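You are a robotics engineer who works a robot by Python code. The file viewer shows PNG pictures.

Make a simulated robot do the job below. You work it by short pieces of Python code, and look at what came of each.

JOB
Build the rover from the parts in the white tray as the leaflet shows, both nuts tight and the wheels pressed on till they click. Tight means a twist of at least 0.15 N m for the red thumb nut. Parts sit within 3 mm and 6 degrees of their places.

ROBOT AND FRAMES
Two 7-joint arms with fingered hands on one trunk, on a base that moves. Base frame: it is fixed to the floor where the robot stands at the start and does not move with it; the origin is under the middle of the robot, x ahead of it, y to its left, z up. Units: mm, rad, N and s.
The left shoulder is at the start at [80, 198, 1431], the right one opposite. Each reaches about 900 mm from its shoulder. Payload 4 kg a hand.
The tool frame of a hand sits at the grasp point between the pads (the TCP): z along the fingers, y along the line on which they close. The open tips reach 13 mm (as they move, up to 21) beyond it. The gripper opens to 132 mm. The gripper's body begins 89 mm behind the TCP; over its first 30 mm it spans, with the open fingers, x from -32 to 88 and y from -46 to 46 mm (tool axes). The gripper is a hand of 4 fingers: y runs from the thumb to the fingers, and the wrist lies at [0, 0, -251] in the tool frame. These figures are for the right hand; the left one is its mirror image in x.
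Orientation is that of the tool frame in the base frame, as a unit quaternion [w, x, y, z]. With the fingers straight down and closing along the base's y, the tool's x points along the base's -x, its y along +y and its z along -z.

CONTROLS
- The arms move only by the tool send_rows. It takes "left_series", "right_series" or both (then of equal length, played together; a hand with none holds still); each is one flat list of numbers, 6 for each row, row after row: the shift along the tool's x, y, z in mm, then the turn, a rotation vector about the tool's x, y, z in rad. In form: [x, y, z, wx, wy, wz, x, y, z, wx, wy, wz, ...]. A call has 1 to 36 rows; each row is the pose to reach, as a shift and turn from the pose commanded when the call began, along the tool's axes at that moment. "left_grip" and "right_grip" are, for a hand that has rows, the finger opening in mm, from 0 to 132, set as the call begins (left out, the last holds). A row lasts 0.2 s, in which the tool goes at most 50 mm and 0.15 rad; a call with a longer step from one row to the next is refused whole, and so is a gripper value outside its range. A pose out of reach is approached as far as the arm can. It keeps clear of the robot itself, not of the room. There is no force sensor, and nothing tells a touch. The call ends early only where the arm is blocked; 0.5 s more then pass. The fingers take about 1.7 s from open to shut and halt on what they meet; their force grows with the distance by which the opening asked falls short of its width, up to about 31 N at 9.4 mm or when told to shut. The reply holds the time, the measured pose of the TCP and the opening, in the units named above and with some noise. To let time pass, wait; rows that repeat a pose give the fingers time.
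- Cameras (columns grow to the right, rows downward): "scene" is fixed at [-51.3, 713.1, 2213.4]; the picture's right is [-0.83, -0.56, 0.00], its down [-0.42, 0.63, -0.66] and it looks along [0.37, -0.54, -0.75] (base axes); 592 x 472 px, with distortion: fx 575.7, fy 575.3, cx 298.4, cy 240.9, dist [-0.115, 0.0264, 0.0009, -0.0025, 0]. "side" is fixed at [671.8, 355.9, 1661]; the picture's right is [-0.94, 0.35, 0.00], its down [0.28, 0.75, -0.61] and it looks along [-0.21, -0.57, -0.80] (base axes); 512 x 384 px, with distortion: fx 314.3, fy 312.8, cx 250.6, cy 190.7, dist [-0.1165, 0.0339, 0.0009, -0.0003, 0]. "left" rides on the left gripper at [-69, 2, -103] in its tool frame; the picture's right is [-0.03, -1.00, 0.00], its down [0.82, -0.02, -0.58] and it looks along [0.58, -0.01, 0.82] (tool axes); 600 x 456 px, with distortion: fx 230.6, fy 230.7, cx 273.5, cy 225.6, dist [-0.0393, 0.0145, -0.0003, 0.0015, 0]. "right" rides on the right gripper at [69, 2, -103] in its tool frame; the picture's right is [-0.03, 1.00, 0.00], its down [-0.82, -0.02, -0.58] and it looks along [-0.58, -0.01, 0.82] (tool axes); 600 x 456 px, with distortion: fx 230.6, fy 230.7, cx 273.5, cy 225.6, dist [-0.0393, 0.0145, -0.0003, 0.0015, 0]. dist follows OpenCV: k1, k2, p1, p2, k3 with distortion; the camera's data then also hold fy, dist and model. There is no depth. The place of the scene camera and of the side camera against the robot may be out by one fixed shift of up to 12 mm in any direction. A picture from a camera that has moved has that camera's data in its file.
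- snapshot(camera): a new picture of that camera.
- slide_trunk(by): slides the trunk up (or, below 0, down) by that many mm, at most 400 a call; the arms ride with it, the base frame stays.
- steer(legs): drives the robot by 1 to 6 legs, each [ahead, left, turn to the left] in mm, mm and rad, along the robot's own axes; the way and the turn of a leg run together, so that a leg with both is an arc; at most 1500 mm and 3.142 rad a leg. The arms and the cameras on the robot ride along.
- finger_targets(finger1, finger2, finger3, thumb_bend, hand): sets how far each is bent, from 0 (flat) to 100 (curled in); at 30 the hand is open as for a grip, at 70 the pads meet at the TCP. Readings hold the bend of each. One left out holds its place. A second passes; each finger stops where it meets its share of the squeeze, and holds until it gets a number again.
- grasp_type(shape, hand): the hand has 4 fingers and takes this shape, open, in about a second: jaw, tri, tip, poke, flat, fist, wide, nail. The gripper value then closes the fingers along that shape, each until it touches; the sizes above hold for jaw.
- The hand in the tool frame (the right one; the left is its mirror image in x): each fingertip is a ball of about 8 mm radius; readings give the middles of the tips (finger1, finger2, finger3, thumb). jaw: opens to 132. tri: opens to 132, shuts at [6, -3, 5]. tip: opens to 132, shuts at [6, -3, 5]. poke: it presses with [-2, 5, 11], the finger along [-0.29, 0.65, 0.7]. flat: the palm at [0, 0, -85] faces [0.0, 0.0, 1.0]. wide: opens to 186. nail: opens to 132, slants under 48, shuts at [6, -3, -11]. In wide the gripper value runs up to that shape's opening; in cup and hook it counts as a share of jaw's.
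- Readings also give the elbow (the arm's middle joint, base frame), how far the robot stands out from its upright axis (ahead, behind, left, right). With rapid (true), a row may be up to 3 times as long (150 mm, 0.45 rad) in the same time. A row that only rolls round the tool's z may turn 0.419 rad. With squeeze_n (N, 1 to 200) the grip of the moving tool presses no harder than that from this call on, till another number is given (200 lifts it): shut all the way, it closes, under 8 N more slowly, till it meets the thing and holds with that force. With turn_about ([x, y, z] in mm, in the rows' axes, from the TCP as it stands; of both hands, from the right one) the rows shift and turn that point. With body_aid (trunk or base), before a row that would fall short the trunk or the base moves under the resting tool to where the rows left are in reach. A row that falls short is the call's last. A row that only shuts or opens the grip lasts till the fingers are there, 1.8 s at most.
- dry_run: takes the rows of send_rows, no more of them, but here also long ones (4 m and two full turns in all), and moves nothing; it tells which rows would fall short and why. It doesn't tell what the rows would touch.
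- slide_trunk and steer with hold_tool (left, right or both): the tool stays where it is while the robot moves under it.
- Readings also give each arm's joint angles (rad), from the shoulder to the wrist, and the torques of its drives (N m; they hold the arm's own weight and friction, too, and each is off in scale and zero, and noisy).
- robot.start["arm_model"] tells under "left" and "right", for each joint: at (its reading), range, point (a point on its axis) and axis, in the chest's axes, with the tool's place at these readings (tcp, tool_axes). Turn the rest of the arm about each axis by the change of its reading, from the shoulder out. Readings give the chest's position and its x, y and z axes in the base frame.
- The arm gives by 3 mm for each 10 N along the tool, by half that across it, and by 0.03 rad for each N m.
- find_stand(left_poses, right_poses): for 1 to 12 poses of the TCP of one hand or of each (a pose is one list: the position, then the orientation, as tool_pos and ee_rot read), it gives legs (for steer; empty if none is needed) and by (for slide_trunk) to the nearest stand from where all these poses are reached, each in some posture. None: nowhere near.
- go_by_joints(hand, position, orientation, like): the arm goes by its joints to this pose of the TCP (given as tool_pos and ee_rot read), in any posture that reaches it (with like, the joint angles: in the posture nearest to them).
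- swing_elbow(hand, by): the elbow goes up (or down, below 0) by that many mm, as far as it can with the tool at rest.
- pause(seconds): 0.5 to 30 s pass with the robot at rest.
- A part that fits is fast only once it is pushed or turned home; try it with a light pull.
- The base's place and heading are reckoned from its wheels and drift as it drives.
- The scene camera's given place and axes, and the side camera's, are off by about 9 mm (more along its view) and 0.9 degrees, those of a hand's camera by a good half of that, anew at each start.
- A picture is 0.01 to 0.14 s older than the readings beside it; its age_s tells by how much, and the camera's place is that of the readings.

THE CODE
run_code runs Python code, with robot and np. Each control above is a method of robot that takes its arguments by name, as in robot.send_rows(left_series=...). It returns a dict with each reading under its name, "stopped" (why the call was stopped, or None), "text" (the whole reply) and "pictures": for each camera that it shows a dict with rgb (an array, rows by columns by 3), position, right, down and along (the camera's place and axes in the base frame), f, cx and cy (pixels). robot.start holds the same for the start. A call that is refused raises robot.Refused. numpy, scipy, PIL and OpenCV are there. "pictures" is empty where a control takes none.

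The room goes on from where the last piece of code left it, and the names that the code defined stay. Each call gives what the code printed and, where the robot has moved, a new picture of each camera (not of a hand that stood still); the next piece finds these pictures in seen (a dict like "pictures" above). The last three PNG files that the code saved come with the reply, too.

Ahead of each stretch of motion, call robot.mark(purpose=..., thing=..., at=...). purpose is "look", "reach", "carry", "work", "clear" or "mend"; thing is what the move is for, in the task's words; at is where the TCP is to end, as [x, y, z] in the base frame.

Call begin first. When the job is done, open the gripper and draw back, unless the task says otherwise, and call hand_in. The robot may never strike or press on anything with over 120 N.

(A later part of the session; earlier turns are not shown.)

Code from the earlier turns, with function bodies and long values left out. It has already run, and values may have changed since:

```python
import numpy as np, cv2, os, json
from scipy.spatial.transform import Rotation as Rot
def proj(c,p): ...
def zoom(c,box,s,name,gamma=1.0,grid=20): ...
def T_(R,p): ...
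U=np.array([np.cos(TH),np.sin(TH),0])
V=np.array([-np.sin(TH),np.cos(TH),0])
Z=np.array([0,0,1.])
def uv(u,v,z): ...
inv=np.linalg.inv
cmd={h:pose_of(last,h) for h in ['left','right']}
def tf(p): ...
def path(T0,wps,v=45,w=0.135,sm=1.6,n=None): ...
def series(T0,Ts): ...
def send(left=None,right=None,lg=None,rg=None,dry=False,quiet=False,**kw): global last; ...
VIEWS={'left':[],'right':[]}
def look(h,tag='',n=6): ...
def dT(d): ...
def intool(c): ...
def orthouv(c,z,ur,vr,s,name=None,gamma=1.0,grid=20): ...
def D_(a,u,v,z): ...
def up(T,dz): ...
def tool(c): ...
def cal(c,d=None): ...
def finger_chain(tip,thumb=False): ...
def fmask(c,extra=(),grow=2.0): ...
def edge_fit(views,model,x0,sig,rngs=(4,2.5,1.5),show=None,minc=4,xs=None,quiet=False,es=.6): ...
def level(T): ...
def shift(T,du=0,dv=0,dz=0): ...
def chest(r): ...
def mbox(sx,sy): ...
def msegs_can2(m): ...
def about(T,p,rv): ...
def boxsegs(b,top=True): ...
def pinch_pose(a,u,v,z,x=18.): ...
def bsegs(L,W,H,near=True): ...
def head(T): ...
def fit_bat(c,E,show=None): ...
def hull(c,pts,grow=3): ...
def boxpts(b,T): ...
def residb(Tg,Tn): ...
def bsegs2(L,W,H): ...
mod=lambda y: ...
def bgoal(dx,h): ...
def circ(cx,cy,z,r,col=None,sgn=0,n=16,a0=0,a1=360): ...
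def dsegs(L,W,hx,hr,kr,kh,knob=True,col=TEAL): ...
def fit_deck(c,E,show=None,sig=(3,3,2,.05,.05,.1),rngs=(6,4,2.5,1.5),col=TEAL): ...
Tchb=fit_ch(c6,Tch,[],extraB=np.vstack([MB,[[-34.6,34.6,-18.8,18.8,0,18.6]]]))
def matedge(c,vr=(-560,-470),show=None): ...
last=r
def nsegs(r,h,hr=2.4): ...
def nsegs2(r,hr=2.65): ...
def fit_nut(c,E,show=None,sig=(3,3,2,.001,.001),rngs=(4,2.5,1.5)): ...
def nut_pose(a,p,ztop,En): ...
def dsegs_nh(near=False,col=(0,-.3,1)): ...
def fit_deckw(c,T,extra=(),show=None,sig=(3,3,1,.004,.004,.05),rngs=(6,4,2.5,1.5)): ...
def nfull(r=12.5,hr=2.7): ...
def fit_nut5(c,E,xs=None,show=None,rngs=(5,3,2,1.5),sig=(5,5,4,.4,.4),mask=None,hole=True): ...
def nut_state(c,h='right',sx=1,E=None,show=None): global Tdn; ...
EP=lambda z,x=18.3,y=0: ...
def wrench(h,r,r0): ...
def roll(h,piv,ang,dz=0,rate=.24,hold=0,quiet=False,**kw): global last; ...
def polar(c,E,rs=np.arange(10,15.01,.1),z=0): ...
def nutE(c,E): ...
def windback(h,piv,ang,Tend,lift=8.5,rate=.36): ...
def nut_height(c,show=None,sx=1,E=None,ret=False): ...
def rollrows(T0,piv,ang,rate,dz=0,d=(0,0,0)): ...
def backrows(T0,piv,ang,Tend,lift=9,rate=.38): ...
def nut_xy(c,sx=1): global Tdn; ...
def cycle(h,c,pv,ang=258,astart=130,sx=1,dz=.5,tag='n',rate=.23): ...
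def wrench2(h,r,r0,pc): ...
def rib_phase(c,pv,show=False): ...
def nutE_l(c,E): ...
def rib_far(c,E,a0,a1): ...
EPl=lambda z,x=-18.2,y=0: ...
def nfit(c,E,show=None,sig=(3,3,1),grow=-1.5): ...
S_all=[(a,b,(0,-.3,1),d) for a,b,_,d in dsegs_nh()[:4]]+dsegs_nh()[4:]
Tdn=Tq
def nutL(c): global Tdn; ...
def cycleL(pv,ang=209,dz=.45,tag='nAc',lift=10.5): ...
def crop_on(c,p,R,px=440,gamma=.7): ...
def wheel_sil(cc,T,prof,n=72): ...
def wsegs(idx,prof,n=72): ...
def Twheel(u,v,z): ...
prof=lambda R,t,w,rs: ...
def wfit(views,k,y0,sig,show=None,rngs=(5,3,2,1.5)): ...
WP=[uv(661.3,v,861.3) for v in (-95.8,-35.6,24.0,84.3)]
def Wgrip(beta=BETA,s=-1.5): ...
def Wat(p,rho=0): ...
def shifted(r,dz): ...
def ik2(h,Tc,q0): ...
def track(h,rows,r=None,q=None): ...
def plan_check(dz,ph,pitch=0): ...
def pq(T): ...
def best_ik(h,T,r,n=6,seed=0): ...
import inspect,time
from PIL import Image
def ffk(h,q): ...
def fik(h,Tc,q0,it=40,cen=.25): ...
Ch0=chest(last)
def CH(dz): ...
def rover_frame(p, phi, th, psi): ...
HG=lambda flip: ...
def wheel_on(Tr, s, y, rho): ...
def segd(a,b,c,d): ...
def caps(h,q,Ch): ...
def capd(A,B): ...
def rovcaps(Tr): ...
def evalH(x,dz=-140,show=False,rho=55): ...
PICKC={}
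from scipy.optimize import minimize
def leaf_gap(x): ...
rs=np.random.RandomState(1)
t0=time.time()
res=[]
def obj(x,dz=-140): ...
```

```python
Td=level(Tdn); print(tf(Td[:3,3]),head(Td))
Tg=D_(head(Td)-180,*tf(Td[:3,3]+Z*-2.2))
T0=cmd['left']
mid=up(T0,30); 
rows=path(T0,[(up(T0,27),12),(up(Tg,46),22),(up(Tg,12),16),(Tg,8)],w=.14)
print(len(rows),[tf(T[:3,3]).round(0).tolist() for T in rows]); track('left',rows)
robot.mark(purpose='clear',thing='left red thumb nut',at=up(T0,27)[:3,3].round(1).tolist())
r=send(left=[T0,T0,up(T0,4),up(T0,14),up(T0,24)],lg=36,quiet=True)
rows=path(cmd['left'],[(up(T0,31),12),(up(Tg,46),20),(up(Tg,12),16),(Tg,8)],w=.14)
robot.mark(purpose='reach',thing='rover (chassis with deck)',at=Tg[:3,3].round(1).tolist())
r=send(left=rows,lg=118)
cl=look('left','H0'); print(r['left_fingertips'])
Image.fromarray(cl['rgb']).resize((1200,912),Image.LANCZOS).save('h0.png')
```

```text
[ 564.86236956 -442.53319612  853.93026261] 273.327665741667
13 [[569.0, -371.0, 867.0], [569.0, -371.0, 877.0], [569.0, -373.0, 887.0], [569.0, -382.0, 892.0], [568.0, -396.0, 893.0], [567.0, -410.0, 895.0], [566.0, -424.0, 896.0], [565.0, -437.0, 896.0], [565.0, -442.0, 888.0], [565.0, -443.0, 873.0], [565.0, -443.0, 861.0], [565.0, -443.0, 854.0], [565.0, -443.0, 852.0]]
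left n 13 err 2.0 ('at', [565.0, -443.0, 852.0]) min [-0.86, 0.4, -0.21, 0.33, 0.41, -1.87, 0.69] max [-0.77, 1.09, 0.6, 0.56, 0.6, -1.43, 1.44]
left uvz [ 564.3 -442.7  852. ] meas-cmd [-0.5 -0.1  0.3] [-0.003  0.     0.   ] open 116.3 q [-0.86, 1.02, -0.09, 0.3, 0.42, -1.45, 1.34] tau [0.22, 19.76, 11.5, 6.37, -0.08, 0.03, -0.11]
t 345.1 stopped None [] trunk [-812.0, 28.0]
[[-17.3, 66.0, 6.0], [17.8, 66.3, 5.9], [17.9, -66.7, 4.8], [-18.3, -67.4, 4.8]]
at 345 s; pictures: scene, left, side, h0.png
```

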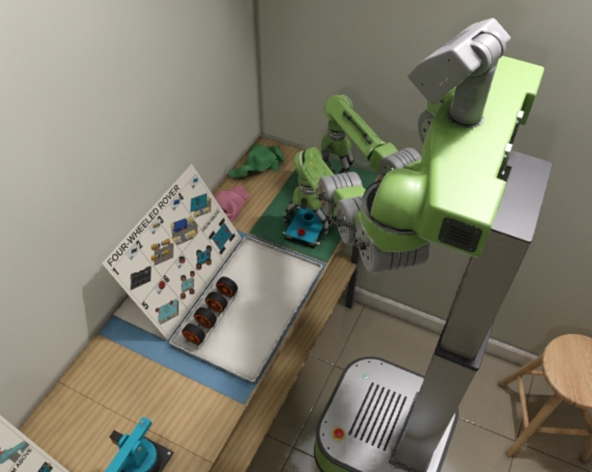

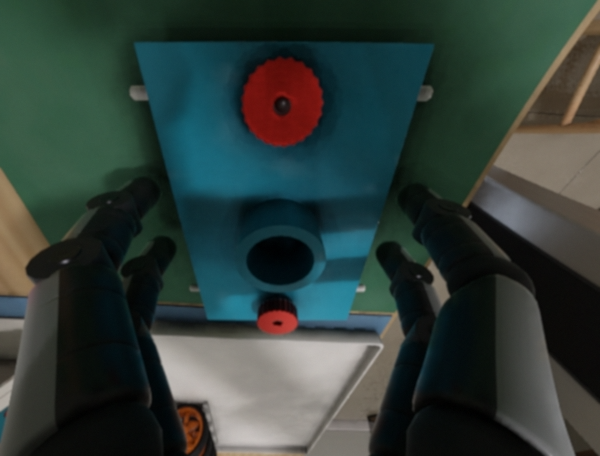

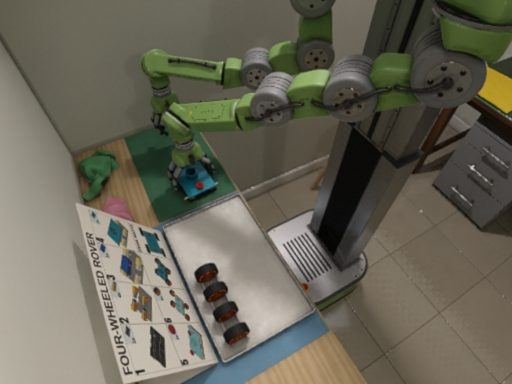

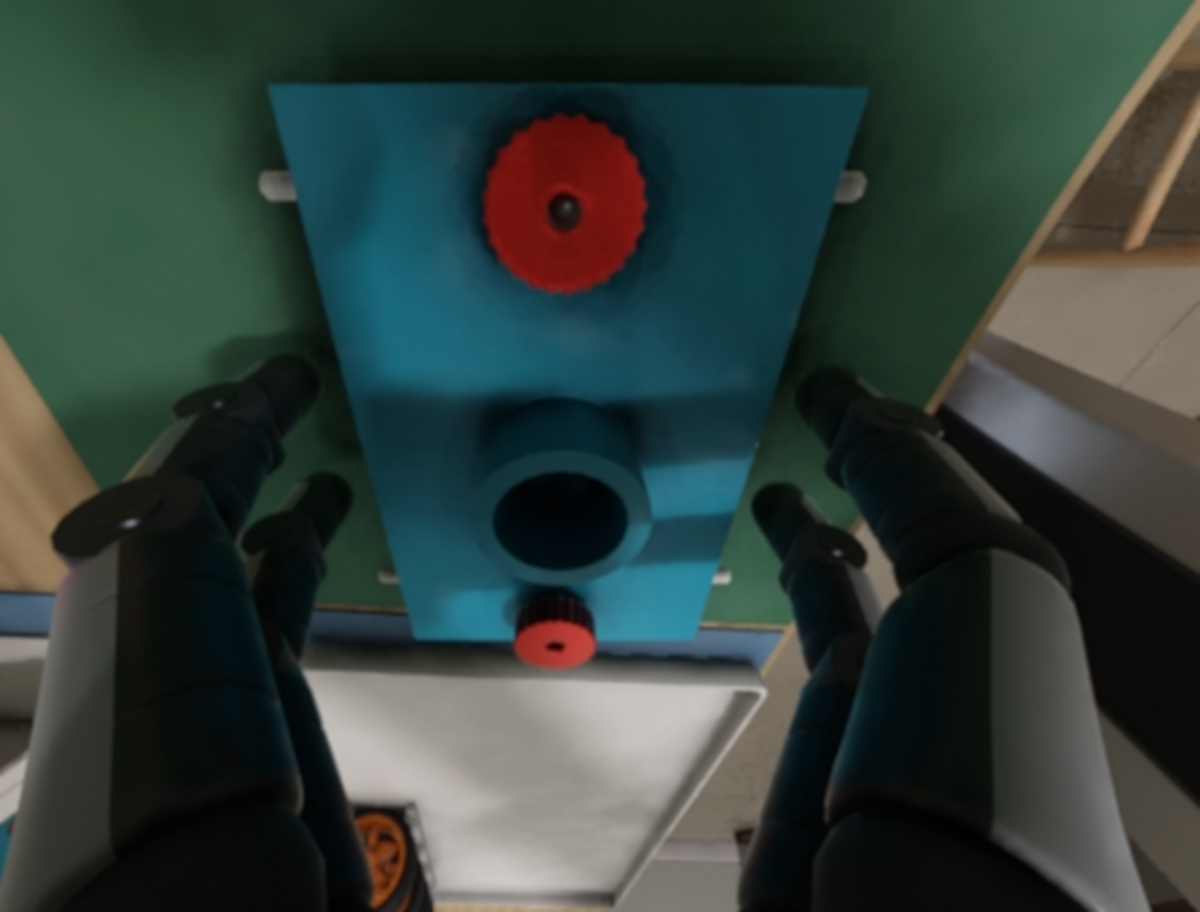

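```python
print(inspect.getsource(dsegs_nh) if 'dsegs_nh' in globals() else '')
def rover_in_left(c,E0=None,show=None,sig=(3,3,3,.03,.03,.05),extra=()):
    ct=intool(c); E0=inv(tool(c))@Tdn if E0 is None else E0
    ex=[hull(ct,np.array([(E0@np.r_[s[0],1])[:3] for s in circ(sx*60,0,15,14)+circ(sx*60,0,2,14)]),3) for sx in(-1,1)]
    x=edge_fit([(ct,fmask(c,ex+list(extra)))],lambda y,j:(S_all,E0@dT(y)),np.zeros(6),sig,rngs=(6,4,2.5,1.5),minc=1.5,show=show); return E0@dT(x)
E=rover_in_left(cl); print(E.round(3))
robot.mark(purpose='reach',thing='rover (chassis with deck)',at=cmd['left'][:3,3].round(1).tolist())
r=send(left=[cmd['left']],lg=0,squeeze_n=200)
print(r['left_fingertips'],r['left_bend'])
cl=look('left','H1'); E=rover_in_left(cl,E,show='h1.png'); print(E.round(3))
```

```text
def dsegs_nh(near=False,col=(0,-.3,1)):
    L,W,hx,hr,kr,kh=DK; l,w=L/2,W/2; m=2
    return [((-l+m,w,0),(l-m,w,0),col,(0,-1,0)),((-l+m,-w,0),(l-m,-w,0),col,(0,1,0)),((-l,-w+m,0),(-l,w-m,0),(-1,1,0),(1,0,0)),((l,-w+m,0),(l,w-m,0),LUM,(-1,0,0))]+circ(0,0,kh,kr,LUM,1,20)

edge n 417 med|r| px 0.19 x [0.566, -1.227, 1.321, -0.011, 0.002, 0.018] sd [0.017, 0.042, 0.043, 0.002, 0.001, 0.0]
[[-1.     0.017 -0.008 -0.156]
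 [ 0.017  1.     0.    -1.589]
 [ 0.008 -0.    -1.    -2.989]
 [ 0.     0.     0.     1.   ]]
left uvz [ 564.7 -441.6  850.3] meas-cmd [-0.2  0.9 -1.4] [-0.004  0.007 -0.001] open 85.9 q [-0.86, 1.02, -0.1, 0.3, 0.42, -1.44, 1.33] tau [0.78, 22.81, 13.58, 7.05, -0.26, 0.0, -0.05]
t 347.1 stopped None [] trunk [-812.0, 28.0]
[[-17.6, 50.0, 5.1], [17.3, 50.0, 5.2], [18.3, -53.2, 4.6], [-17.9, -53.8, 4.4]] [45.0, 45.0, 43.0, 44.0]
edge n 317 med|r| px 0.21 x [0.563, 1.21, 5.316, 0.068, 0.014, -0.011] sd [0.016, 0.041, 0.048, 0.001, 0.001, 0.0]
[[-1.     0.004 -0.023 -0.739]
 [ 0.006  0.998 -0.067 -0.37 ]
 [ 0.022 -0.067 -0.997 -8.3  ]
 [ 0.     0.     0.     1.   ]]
at 347 s; pictures: scene, left, side, h1.png
```

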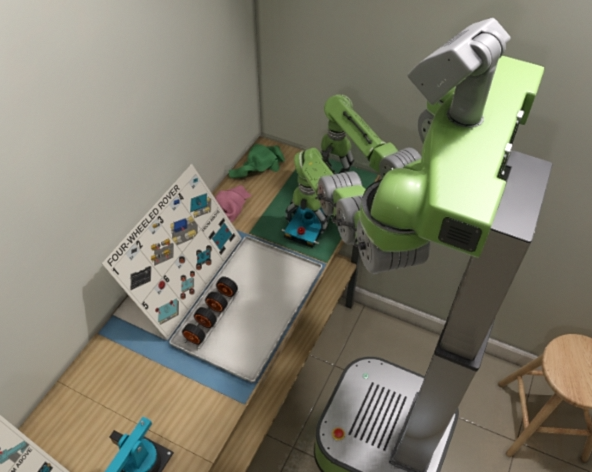

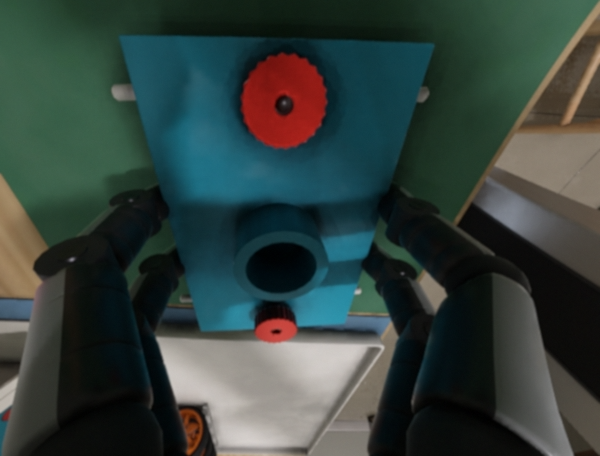

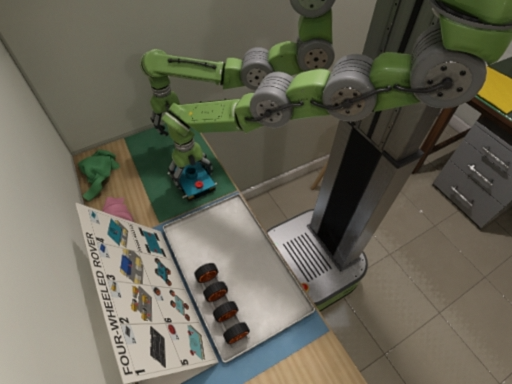

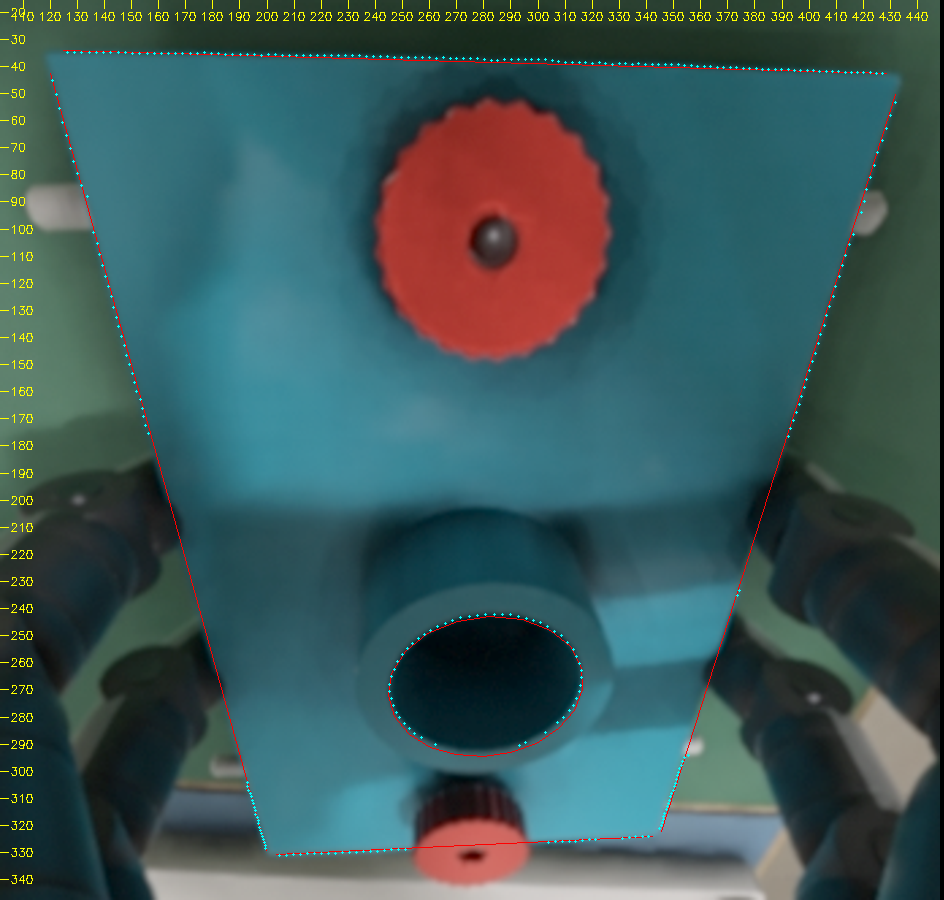

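```python
print([(i,c['tag']) for i,c in enumerate(VIEWS['left'])])
print([(i,c['tag']) for i,c in enumerate(VIEWS['right'])])
X=inv(E)
for t in r['left_fingertips']: print((X@np.r_[t,1])[:3].round(1),[ (X@np.r_[p,1])[:3].round(0).tolist() for p in finger_chain(t)[1:3]])
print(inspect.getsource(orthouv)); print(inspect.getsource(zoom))
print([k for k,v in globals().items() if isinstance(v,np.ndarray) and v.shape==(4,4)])
```

```text
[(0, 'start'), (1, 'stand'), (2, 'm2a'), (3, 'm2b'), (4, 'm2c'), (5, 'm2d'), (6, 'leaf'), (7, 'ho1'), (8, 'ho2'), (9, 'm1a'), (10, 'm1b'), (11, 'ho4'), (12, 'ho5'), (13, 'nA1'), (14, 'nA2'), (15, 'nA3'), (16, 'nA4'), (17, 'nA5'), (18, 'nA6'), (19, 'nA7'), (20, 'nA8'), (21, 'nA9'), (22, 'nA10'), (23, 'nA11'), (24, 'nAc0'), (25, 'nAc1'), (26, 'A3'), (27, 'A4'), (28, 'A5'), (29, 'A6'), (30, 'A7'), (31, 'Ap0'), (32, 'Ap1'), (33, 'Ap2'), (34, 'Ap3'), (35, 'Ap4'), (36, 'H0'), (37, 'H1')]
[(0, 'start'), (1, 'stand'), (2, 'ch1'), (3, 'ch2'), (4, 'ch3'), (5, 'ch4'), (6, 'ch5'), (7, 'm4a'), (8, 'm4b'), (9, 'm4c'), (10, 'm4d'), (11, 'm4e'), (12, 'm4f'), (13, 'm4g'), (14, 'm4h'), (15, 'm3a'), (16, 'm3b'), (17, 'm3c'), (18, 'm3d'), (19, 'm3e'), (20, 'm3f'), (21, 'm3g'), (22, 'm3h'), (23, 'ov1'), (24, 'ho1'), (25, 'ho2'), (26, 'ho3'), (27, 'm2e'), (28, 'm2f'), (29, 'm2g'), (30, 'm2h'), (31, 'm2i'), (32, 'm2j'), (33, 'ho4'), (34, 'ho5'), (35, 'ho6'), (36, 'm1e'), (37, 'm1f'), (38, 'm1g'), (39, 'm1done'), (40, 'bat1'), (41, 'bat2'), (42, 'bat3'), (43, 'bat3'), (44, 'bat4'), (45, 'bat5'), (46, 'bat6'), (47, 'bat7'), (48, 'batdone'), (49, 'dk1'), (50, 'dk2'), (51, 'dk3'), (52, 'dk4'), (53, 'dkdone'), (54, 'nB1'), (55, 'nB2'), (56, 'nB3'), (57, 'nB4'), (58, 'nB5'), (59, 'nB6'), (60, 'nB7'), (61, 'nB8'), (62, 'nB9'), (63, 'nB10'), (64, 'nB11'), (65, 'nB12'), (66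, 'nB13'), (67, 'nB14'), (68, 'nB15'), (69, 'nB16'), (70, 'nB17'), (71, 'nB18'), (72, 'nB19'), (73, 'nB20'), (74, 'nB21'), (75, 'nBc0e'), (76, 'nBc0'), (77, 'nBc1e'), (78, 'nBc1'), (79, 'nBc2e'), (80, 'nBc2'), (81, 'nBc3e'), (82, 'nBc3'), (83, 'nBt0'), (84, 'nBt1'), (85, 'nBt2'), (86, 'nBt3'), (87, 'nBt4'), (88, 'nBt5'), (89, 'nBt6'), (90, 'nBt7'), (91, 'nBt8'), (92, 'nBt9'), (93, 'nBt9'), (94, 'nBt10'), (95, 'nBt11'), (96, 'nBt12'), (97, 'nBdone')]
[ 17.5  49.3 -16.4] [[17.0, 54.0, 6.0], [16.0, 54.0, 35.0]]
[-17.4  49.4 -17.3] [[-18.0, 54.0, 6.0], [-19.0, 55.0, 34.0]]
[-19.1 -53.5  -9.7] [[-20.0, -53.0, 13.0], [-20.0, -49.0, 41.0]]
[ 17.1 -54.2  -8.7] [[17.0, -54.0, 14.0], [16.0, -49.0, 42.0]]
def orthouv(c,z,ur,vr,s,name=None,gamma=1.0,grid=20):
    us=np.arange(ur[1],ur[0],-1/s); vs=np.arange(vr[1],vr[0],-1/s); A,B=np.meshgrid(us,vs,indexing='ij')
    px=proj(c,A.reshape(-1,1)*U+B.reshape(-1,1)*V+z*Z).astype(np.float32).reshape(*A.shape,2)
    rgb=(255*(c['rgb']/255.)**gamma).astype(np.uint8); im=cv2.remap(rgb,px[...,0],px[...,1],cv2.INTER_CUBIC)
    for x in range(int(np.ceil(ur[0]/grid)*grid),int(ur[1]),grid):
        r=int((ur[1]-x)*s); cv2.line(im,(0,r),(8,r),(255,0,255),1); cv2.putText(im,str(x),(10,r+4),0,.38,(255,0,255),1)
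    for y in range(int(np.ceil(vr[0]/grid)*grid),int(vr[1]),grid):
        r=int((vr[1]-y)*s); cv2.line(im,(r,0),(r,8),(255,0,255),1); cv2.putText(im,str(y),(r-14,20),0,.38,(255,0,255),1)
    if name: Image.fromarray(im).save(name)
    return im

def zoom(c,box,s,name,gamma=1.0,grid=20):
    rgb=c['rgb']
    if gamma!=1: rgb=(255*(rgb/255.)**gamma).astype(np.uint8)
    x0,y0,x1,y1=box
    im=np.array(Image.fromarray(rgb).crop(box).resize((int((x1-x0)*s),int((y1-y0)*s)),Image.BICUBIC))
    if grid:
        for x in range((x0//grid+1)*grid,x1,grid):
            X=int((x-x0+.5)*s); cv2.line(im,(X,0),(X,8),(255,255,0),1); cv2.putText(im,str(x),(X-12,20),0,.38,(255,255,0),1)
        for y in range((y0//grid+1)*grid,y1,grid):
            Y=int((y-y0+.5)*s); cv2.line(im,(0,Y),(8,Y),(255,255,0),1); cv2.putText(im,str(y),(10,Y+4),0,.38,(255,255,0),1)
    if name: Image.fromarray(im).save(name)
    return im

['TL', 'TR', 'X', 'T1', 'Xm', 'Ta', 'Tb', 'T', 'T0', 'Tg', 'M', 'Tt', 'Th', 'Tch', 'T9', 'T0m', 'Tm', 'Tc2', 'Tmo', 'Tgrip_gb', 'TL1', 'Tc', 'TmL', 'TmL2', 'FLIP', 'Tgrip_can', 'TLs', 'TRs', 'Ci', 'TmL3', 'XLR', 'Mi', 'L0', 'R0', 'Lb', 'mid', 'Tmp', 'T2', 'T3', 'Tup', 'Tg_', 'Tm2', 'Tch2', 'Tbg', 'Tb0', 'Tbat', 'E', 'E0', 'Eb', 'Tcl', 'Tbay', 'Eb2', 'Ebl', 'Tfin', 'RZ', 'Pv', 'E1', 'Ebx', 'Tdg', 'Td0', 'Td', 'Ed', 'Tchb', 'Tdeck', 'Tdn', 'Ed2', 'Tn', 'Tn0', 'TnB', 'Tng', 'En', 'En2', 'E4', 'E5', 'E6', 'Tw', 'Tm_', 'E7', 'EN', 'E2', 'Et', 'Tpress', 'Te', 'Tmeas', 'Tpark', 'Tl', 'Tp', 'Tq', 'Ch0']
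at 347 s; pictures: none, as the robot has not moved
```

```python
c=VIEWS['right'][48]
Image.fromarray(c['rgb']).resize((1200,912),Image.LANCZOS).save('o1.png')
c=VIEWS['right'][39]
cc=cal(c); p=tf(Tchb[:3,3]); print(p,head(Tchb))
# ortho in the chassis frame at the height of the cans' middles
def orthoT(cc,T,z,xr,yr,s,gamma=.6):
    xs=np.arange(xr[0],xr[1],1/s); ys=np.arange(yr[1],yr[0],-1/s); B,A=np.meshgrid(ys,xs,indexing='ij')
    P=np.c_[A.ravel(),B.ravel(),np.full(A.size,z)]@T[:3,:3].T+T[:3,3]; px=proj(cc,P).astype(np.float32).reshape(*A.shape,2)
    im=cv2.remap((255*(cc['rgb']/255.)**gamma).astype(np.uint8),px[...,0],px[...,1],cv2.INTER_CUBIC)
    for x in range(int(np.ceil(xr[0]/10)*10),int(xr[1]),10): k=int((x-xr[0])*s); cv2.line(im,(k,0),(k,8),(255,0,255),1); cv2.putText(im,str(x),(k-12,20),0,.38,(255,0,255),1)
    for y in range(int(np.ceil(yr[0]/10)*10),int(yr[1]),10): k=int((yr[1]-y)*s); cv2.line(im,(0,k),(8,k),(255,0,255),1); cv2.putText(im,str(y),(10,k+4),0,.38,(255,0,255),1)
    return im
Tq=Tchb.copy(); Tq[2,3]=838.2
im=orthoT(cal(VIEWS['right'][48]),Tq,0,(-95,95),(-75,75),6)
for t in r['left_fingertips']:
    q=(X@np.r_[t,1])[:3]; cv2.circle(im,(int((q[0]+95)*6),int((75-q[1])*6)),50,(255,0,0),1)
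Image.fromarray(im).save('o2.png')
```

```text
[ 546.74539283 -444.05692598  826.62932718] 90.6005272155534
at 347 s; pictures: o1.png, o2.png
```

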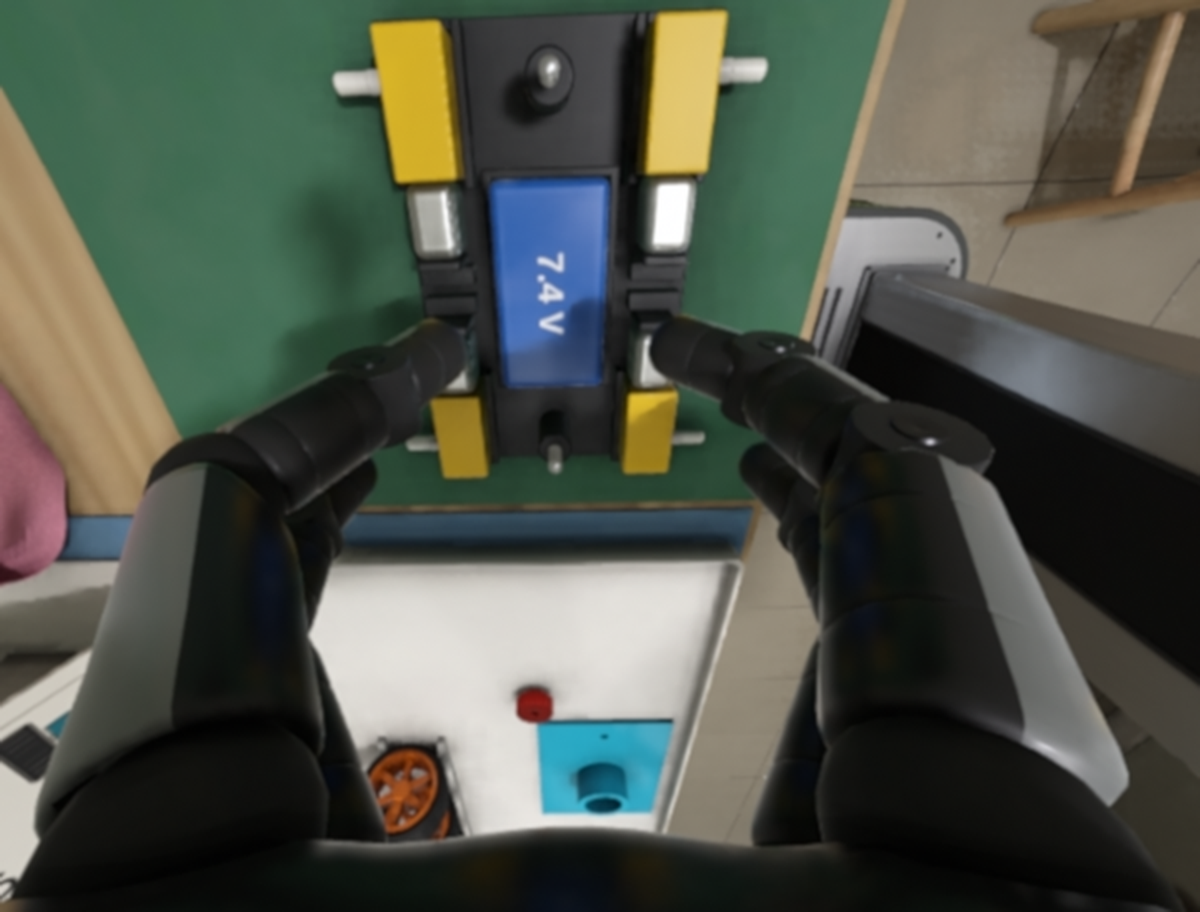

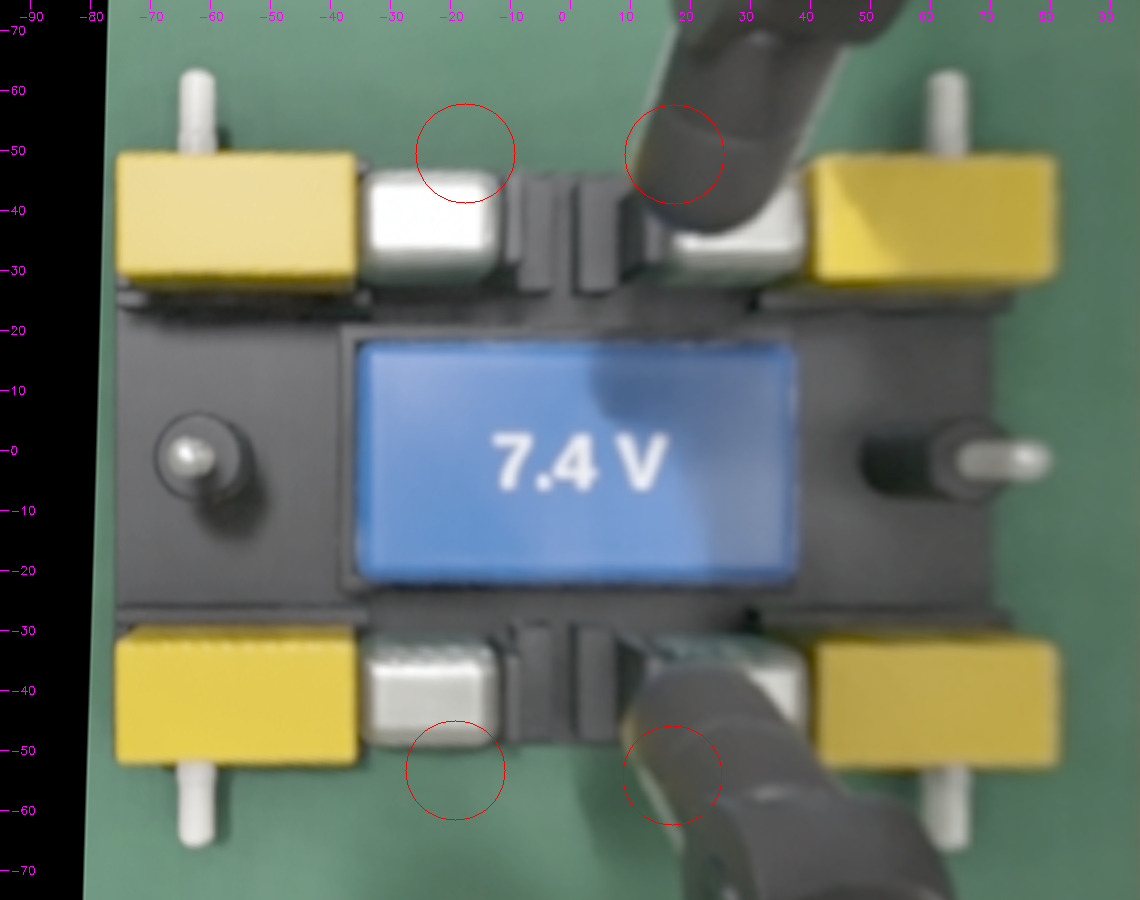

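```python
c0,c1=VIEWS['left'][-2],VIEWS['left'][-1]
E0=rover_in_left(c0,inv(tool(c0))@Tdn); E0=rover_in_left(c0,E0,sig=(9,9,9,.1,.1,.1)); E1=rover_in_left(c1,E,sig=(9,9,9,.1,.1,.1))
rows=[]
for c,EE in ((c0,E0),(c1,E1)):
    ims=[]
    for sx in (1,-1):
        for sy in (1,-1):
            xr=(sx*62.6-14,sx*62.6+14); yr=(48,72) if sy>0 else (-72,-48)
            im=orthoT(intool(c),EE,-16.8,xr,yr,12)
            f=lambda x,y:(int((x-xr[0])*12),int((yr[1]-y)*12))
            cv2.rectangle(im,f(sx*62.6-2.7,sy*52),f(sx*62.6+2.7,sy*64.7),(255,0,0),1)
            ims.append(np.pad(im,((0,4),(0,4),(0,0))))
    rows.append(np.hstack(ims))
Image.fromarray(np.vstack(rows)).save('o2.png')
```

```text
edge n 417 med|r| px 0.19 x [0.566, -1.227, 1.321, -0.011, 0.002, 0.018] sd [0.017, 0.042, 0.043, 0.002, 0.001, 0.0]
edge n 417 med|r| px 0.19 x [-0.001, -0.009, 0.007, 0.0, 0.0, 0.0] sd [0.017, 0.043, 0.043, 0.002, 0.001, 0.0]
edge n 321 med|r| px 0.22 x [0.006, 0.007, -0.025, 0.0, 0.0, 0.0] sd [0.017, 0.04, 0.049, 0.001, 0.001, 0.0]
at 347 s; pictures: o2.png
```

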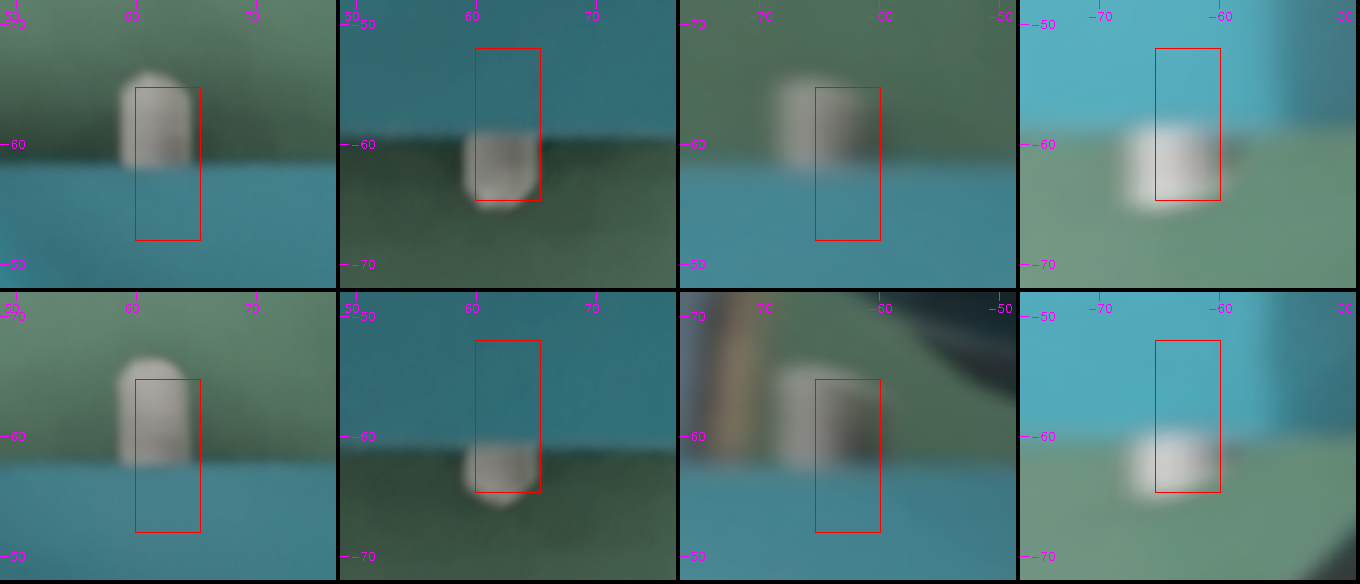

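```python
ER=E1.copy()
xH=np.array([562,140,1018,0,0,37.]); evalH(xH,show=True)
TR1=rover_frame(xH[:3],*xH[3:]); TR2=TR1@dT([0,0,0,0,0,np.pi])
HL1=TR1@inv(ER); HL2=TR2@inv(ER)
DZ=140
L0=cmd['left']; R0=cmd['right']
Lw=[up(L0,60),D_(70,560,-250,980),up(HL1,DZ)]
Rw=[R0,up(R0,60),up(Wat(WP[0]-V*110+Z*25)@Wgrip(),DZ)]
for s in (1,-1):
    Rw2=Rw+[up(Wat(WP[0])@Wgrip(),DZ),up(wheel_on(TR1,s,150,-55*s)@Wgrip(),DZ),up(wheel_on(TR1,s,80,-55*s)@Wgrip(),DZ),up(wheel_on(TR1,s,58,-55*s)@Wgrip(),DZ)]
    Lw2=Lw+[Lw[-1]]*4
    d=robot.dry_run(left_series=series(L0,Lw2),right_series=series(R0,Rw2)); print(d['text'],'\n')
```

```text
x [ 562.  140. 1018.    0.    0.   37.] margins [0.45 0.42 0.4  1.   1.04 1.05 0.96] pick gap 46 arm gap 103 lowest 897
  L [0.58, -0.55, 1.21, 1.78, 1.23, -2.36, -1.07]
  L [0.58, -0.58, 1.24, 1.76, 1.21, -2.34, 0.48]
  L [0.58, -0.6, 1.26, 1.75, 1.2, -2.32, 2.04]
  R [-0.55, 0.08, 0.55, 1.26, 1.54, -0.98, -0.92]
  R [-0.35, -0.07, 0.59, 1.41, 1.68, -1.21, -0.85]
  R [-0.58, -0.03, 0.61, 1.27, 1.58, -1.37, 1.12]
  R [-0.38, -0.19, 0.67, 1.4, 1.75, -1.62, 1.18]
every row is in reach
left fingertips at the last pose, as now bent (base frame): [[539.0, 168.0, 1134.0], [568.0, 171.0, 1155.0], [550.0, 273.0, 1161.0], [521.0, 270.0, 1140.0]]
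right fingertips at the last pose, as now bent (base frame): [[585.0, 168.0, 1207.0], [621.0, 166.0, 1208.0], [622.0, 166.0, 1158.0], [586.0, 169.0, 1157.0]] 

every row is in reach
left fingertips at the last pose, as now bent (base frame): [[539.0, 168.0, 1134.0], [568.0, 171.0, 1155.0], [550.0, 273.0, 1161.0], [521.0, 270.0, 1140.0]]
right fingertips at the last pose, as now bent (base frame): [[533.0, 161.0, 1116.0], [523.0, 152.0, 1083.0], [476.0, 145.0, 1098.0], [486.0, 154.0, 1132.0]]
at 347 s; pictures: scene, side
```

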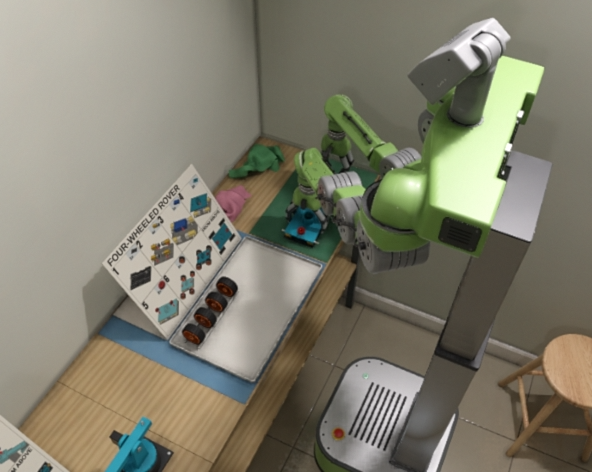

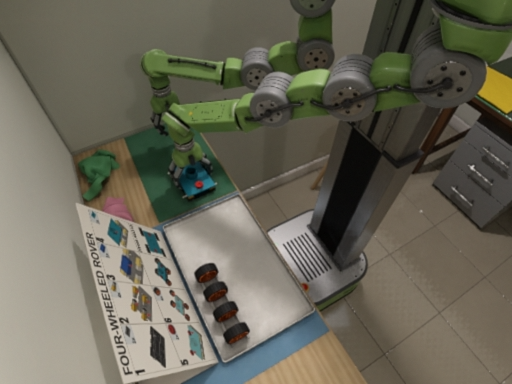

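```python
d=robot.dry_run(left_series=series(L0,Lw+[up(TR1@dT([0,0,0,0,0,np.pi/2])@inv(ER),DZ),up(HL2,DZ)])); print(d['text'])
print(head(TR1@dT([0,0,0,0,0,np.pi/2])@inv(ER)),head(HL1),head(HL2))
from scipy.spatial.transform import Slerp
def lerpT(A,B,s): return T_(Slerp([0,1],Rot.from_matrix([A[:3,:3],B[:3,:3]]))(s).as_matrix(),A[:3,3]*(1-s)+B[:3,3]*s)
La=shift(L0,0,15,55)
Lb_=lerpT(La,HL1,.3); Lb_[2,3]=975
rowsL=path(L0,[(up(L0,14),8),(La,22),(Lb_,40),(HL1,40)],w=.12,sm=2.2)
Rpre=up(Wat(WP[0]-V*105+Z*22)@Wgrip(),DZ)
rowsR=path(R0,[(shift(R0,5,10,50),14),(Rpre,30)],w=.1,sm=2.2,n=len(rowsL))
print(len(rowsL)); QL=track('left',rowsL); QR=track('right',rowsR)
print([round(capd(caps('left',a,Ch0)+rovcaps(T@ER),caps('right',b,Ch0))) for a,b,T in zip(QL,QR,rowsL)])
print([tf(T[:3,3]).round(0).tolist() for T in rowsR][::3])
d=send(left=rowsL,right=rowsR,dry=True)
```

```text
every row is in reach
left fingertips at the last pose, as now bent (base frame): [[554.0, 269.0, 1156.0], [526.0, 265.0, 1133.0], [536.0, 163.0, 1138.0], [564.0, 166.0, 1161.0]]
89.00260699080188 359.68557579825347 179.67447914193252
21
left n 21 err 0.5  min [-0.86, -0.58, -0.2, 0.33, 0.41, -2.4, -1.43] max [0.51, 1.09, 0.98, 1.95, 0.8, -1.44, 1.5]
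right n 21 err 0.0  min [0.11, -0.2, 0.71, 0.55, 0.74, -2.47, 0.19] max [0.55, 0.15, 1.32, 0.76, 2.0, -2.02, 0.72]
[17, 17, 18, 18, 21, 31, 47, 67, 89, 115, 144, 174, 202, 227, 245, 245, 245, 241, 229, 222, 220]
[[560.0, -629.0, 928.0], [564.0, -622.0, 963.0], [578.0, -563.0, 982.0], [598.0, -480.0, 992.0], [617.0, -397.0, 1002.0], [636.0, -314.0, 1011.0], [655.0, -232.0, 1021.0]]
every row is in reach
left fingertips at the last pose, as now bent (base frame): [[539.0, 167.0, 994.0], [568.0, 171.0, 1015.0], [550.0, 273.0, 1021.0], [521.0, 270.0, 1000.0]]
right fingertips at the last pose, as now bent (base frame): [[706.0, -100.0, 1041.0], [707.0, -107.0, 1006.0], [658.0, -115.0, 1006.0], [657.0, -107.0, 1041.0]]
at 347 s; pictures: scene, side
```

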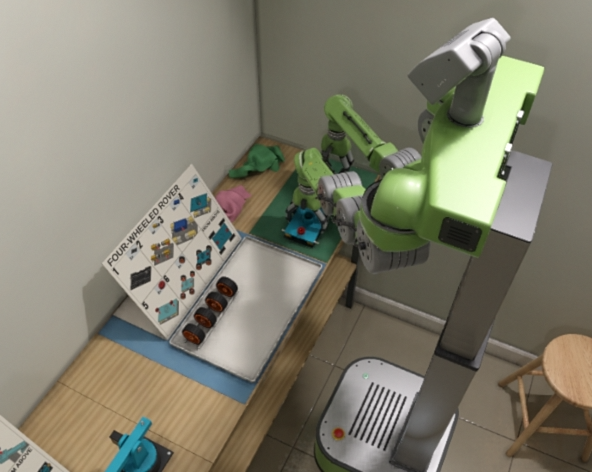

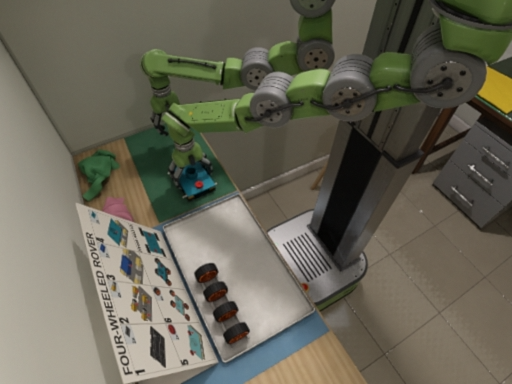

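```python
robot.mark(purpose='carry',thing='rover (held up for the wheels)',at=HL1[:3,3].round(1).tolist())
r=send(left=rowsL,right=rowsR,rg=70)
print(r['left_fingertips'],r['right_fingertips'],r['right_bend'])
cl=look('left','H2'); ER2=rover_in_left(cl,ER); print(ER2.round(3))
```

```text
left uvz [ 567.   141.3 1011.6] meas-cmd [-0.5  1.1 -0.1] [ 0.002  0.001 -0.001] open 85.4 q [0.51, -0.29, 0.3, 2.16, 0.84, -1.92, -1.37] tau [-0.58, -4.94, 26.53, 1.4, -0.03, 2.18, -0.47]
right uvz [ 660.7 -206.3 1022.9] meas-cmd [-0.6  0.4 -1.4] [-0.003  0.001 -0.   ] open 69.7 q [0.11, 0.11, 1.02, 0.18, 1.97, -1.97, 0.36] tau [-0.49, 12.92, 11.74, 4.21, 1.06, 0.23, -0.08]
t 352.0 stopped None [] trunk [-812.0, 28.0]
[[-17.6, 50.0, 5.1], [17.3, 50.0, 5.2], [18.0, -51.8, 5.8], [-19.3, -52.7, 5.0]] [[17.8, 42.7, 4.6], [-17.9, 43.2, 5.4], [-18.0, -43.4, 5.3], [17.7, -43.3, 4.3]] [49.0, 49.0, 49.0, 49.0]
edge n 285 med|r| px 0.32 x [0.111, 0.427, -0.388, 0.001, 0.024, 0.008] sd [0.02, 0.039, 0.05, 0.001, 0.001, 0.001]
[[-0.999  0.012 -0.047 -0.845]
 [ 0.015  0.998 -0.069  0.092]
 [ 0.046 -0.069 -0.997 -7.914]
 [ 0.     0.     0.     1.   ]]
at 352 s; pictures: scene, right, left, side
```

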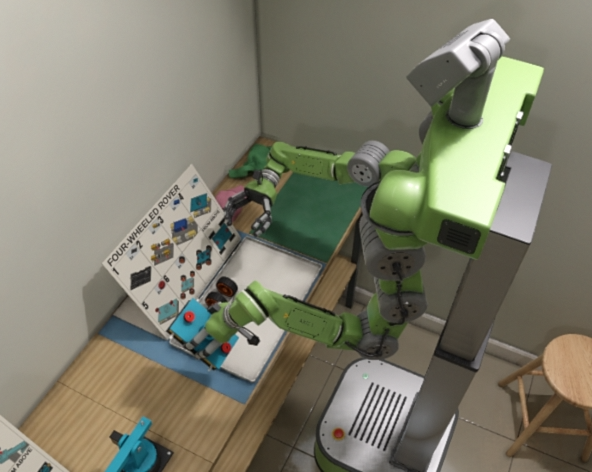

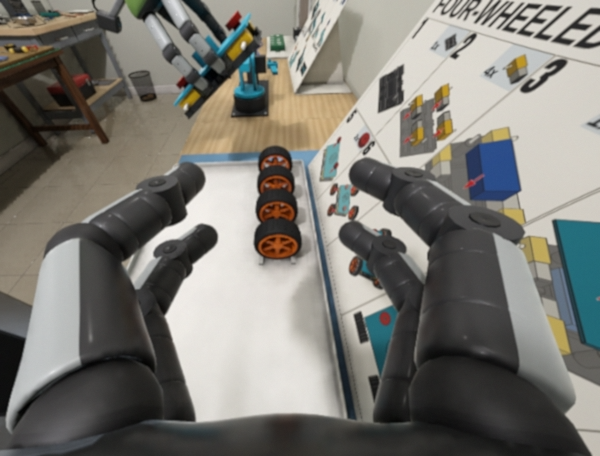

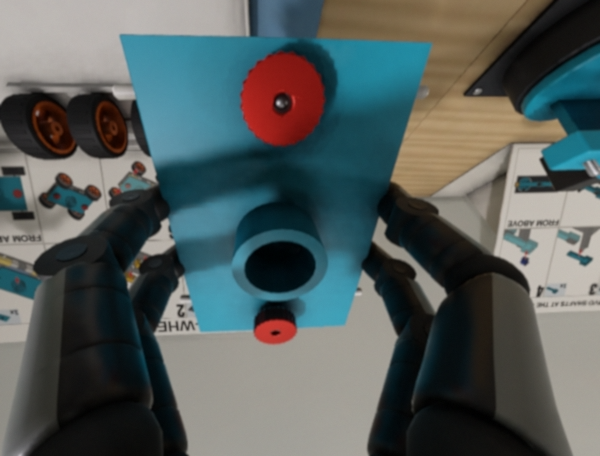

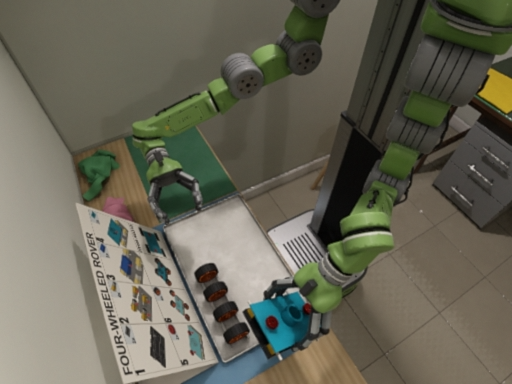

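```python
def armpts(h,q,Ch): 
    P=ffk(h,np.array(q))[3]; return [tf(Ch[:3,:3]@p+Ch[:3,3]).round(0).tolist() for p in P[2:]]
Ch0=chest(last); print(tf(Ch0[:3,3]))
q=np.array(last['right_joint angles']); print(armpts('right',q,CH(-140)))
for p in [WP[0]-V*50+Z*8,WP[0],WP[1],WP[2],WP[3]]:
    q,e,m,P=fik('right',inv(CH(-140))@Wat(p)@Wgrip(),q,cen=0); print(q.round(2),round(e,1),armpts('right',q,CH(-140)))
q=np.array(last['left_joint angles']); print('L',armpts('left',q,Ch0))
for dz in(-70,-140):
    q,e,m,P=fik('left',inv(CH(dz))@cmd['left'],q,cen=0); print(q.round(2),round(e,1),armpts('left',q,CH(dz)))
cr=look('right','W0')
zoom(cr,(130,0,330,280),4,'w0.png',gamma=.8)
```

```text
[ 113.25137117 -201.77764229 1401.9       ]
[[113.0, -203.0, 1262.0], [113.0, -203.0, 1262.0], [114.0, -202.0, 1262.0], [114.0, -201.0, 1261.0], [113.0, -201.0, 1262.0]]
[-0.    0.14  0.94  0.2   1.92 -1.81  0.29] 0.0 [[113.0, -203.0, 1262.0], [113.0, -203.0, 1262.0], [114.0, -202.0, 1262.0], [113.0, -201.0, 1261.0], [113.0, -201.0, 1262.0]]
[-0.11  0.18  0.88  0.21  1.89 -1.68  0.23] 0.0 [[113.0, -203.0, 1262.0], [113.0, -203.0, 1262.0], [114.0, -202.0, 1262.0], [113.0, -201.0, 1261.0], [113.0, -201.0, 1262.0]]
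[-0.23  0.25  0.8   0.21  1.87 -1.52  0.18] 0.0 [[113.0, -203.0, 1262.0], [113.0, -203.0, 1262.0], [114.0, -202.0, 1262.0], [113.0, -201.0, 1261.0], [113.0, -201.0, 1262.0]]
[-0.35  0.37  0.67  0.19  1.85 -1.38  0.12] 0.0 [[114.0, -203.0, 1262.0], [114.0, -203.0, 1262.0], [114.0, -201.0, 1262.0], [113.0, -201.0, 1261.0], [113.0, -201.0, 1262.0]]
[-0.46  0.59  0.44  0.16  1.86 -1.25  0.03] 0.0 [[114.0, -203.0, 1262.0], [114.0, -203.0, 1262.0], [114.0, -201.0, 1262.0], [113.0, -201.0, 1261.0], [113.0, -201.0, 1262.0]]
L [[114.0, -203.0, 1402.0], [114.0, -203.0, 1402.0], [113.0, -202.0, 1401.0], [113.0, -203.0, 1402.0], [113.0, -202.0, 1403.0]]
[ 0.5  -0.25  0.48  2.17  1.05 -2.27 -1.11] 0.0 [[114.0, -203.0, 1332.0], [114.0, -203.0, 1332.0], [113.0, -202.0, 1331.0], [113.0, -203.0, 1332.0], [113.0, -202.0, 1333.0]]
[ 0.5  -0.25  0.79  2.06  1.35 -2.65 -0.78] 0.0 [[114.0, -203.0, 1262.0], [114.0, -203.0, 1262.0], [113.0, -202.0, 1261.0], [112.0, -202.0, 1262.0], [113.0, -202.0, 1263.0]]
at 352 s; pictures: w0.png
```

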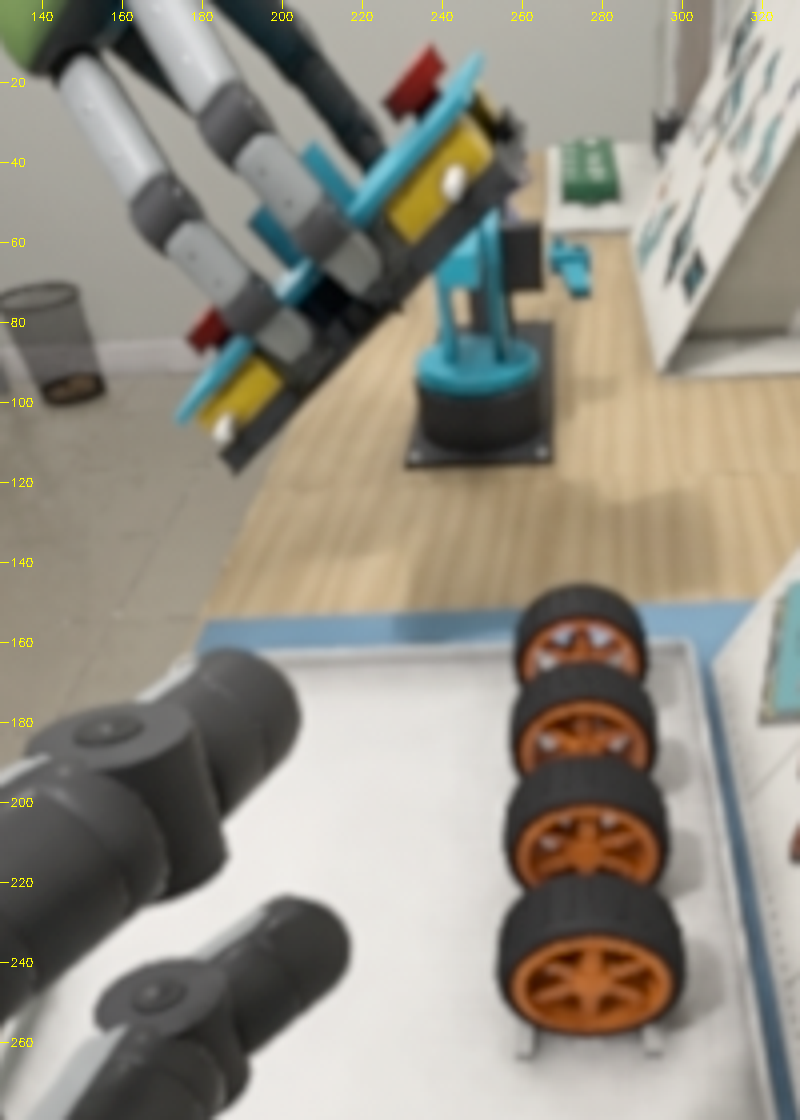

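```python
def armpts(h,q,Ch): 
    P=ffk(h,np.array(q))[2]; return [tf(Ch[:3,:3]@p+Ch[:3,3]).round(0).tolist() for p in P[2:]]
q=np.array(last['right_joint angles']); print(armpts('right',q,CH(-140)))
for p in [WP[0]-V*50+Z*8,WP[0],WP[1],WP[2],WP[3]]:
    q,e,m,P=fik('right',inv(CH(-140))@Wat(p)@Wgrip(),q,cen=0); print(q.round(2),round(e,1),armpts('right',q,CH(-140)))
q=np.array(last['left_joint angles']); print('L',armpts('left',q,Ch0))
for dz in(-70,-140):
    q,e,m,P=fik('left',inv(CH(dz))@cmd['left'],q,cen=0); print(q.round(2),round(e,1),armpts('left',q,CH(dz)))
```

```text
[[209.0, -401.0, 1095.0], [376.0, -419.0, 1057.0], [460.0, -429.0, 997.0], [659.0, -451.0, 943.0], [659.0, -383.0, 927.0]]
[-0.    0.14  0.94  0.2   1.92 -1.81  0.29] 0.0 [[214.0, -399.0, 1096.0], [379.0, -398.0, 1049.0], [463.0, -398.0, 986.0], [661.0, -397.0, 927.0], [661.0, -328.0, 911.0]]
[-0.11  0.18  0.88  0.21  1.89 -1.68  0.23] 0.0 [[220.0, -396.0, 1097.0], [383.0, -377.0, 1046.0], [465.0, -368.0, 982.0], [661.0, -347.0, 919.0], [661.0, -278.0, 903.0]]
[-0.23  0.25  0.8   0.21  1.87 -1.52  0.18] 0.0 [[231.0, -389.0, 1099.0], [390.0, -351.0, 1047.0], [469.0, -332.0, 983.0], [661.0, -286.0, 919.0], [661.0, -218.0, 903.0]]
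[-0.35  0.37  0.67  0.19  1.85 -1.38  0.12] 0.0 [[248.0, -378.0, 1106.0], [402.0, -322.0, 1053.0], [477.0, -294.0, 987.0], [661.0, -227.0, 919.0], [661.0, -159.0, 903.0]]
[-0.46  0.59  0.44  0.16  1.86 -1.25  0.03] 0.0 [[274.0, -358.0, 1123.0], [420.0, -286.0, 1066.0], [489.0, -252.0, 996.0], [661.0, -167.0, 919.0], [661.0, -98.0, 903.0]]
L [[149.0, -27.0, 1241.0], [182.0, -8.0, 1073.0], [270.0, 41.0, 1099.0], [420.0, 124.0, 1216.0], [461.0, 129.0, 1159.0]]
[ 0.5  -0.25  0.48  2.17  1.05 -2.27 -1.11] 0.0 [[153.0, -24.0, 1169.0], [218.0, 11.0, 1014.0], [299.0, 56.0, 1062.0], [421.0, 123.0, 1215.0], [462.0, 128.0, 1159.0]]
[ 0.5  -0.25  0.79  2.06  1.35 -2.65 -0.78] 0.0 [[153.0, -24.0, 1099.0], [255.0, 32.0, 973.0], [327.0, 71.0, 1038.0], [421.0, 123.0, 1215.0], [462.0, 128.0, 1159.0]]
at 352 s; pictures: none, as the robot has not moved
```

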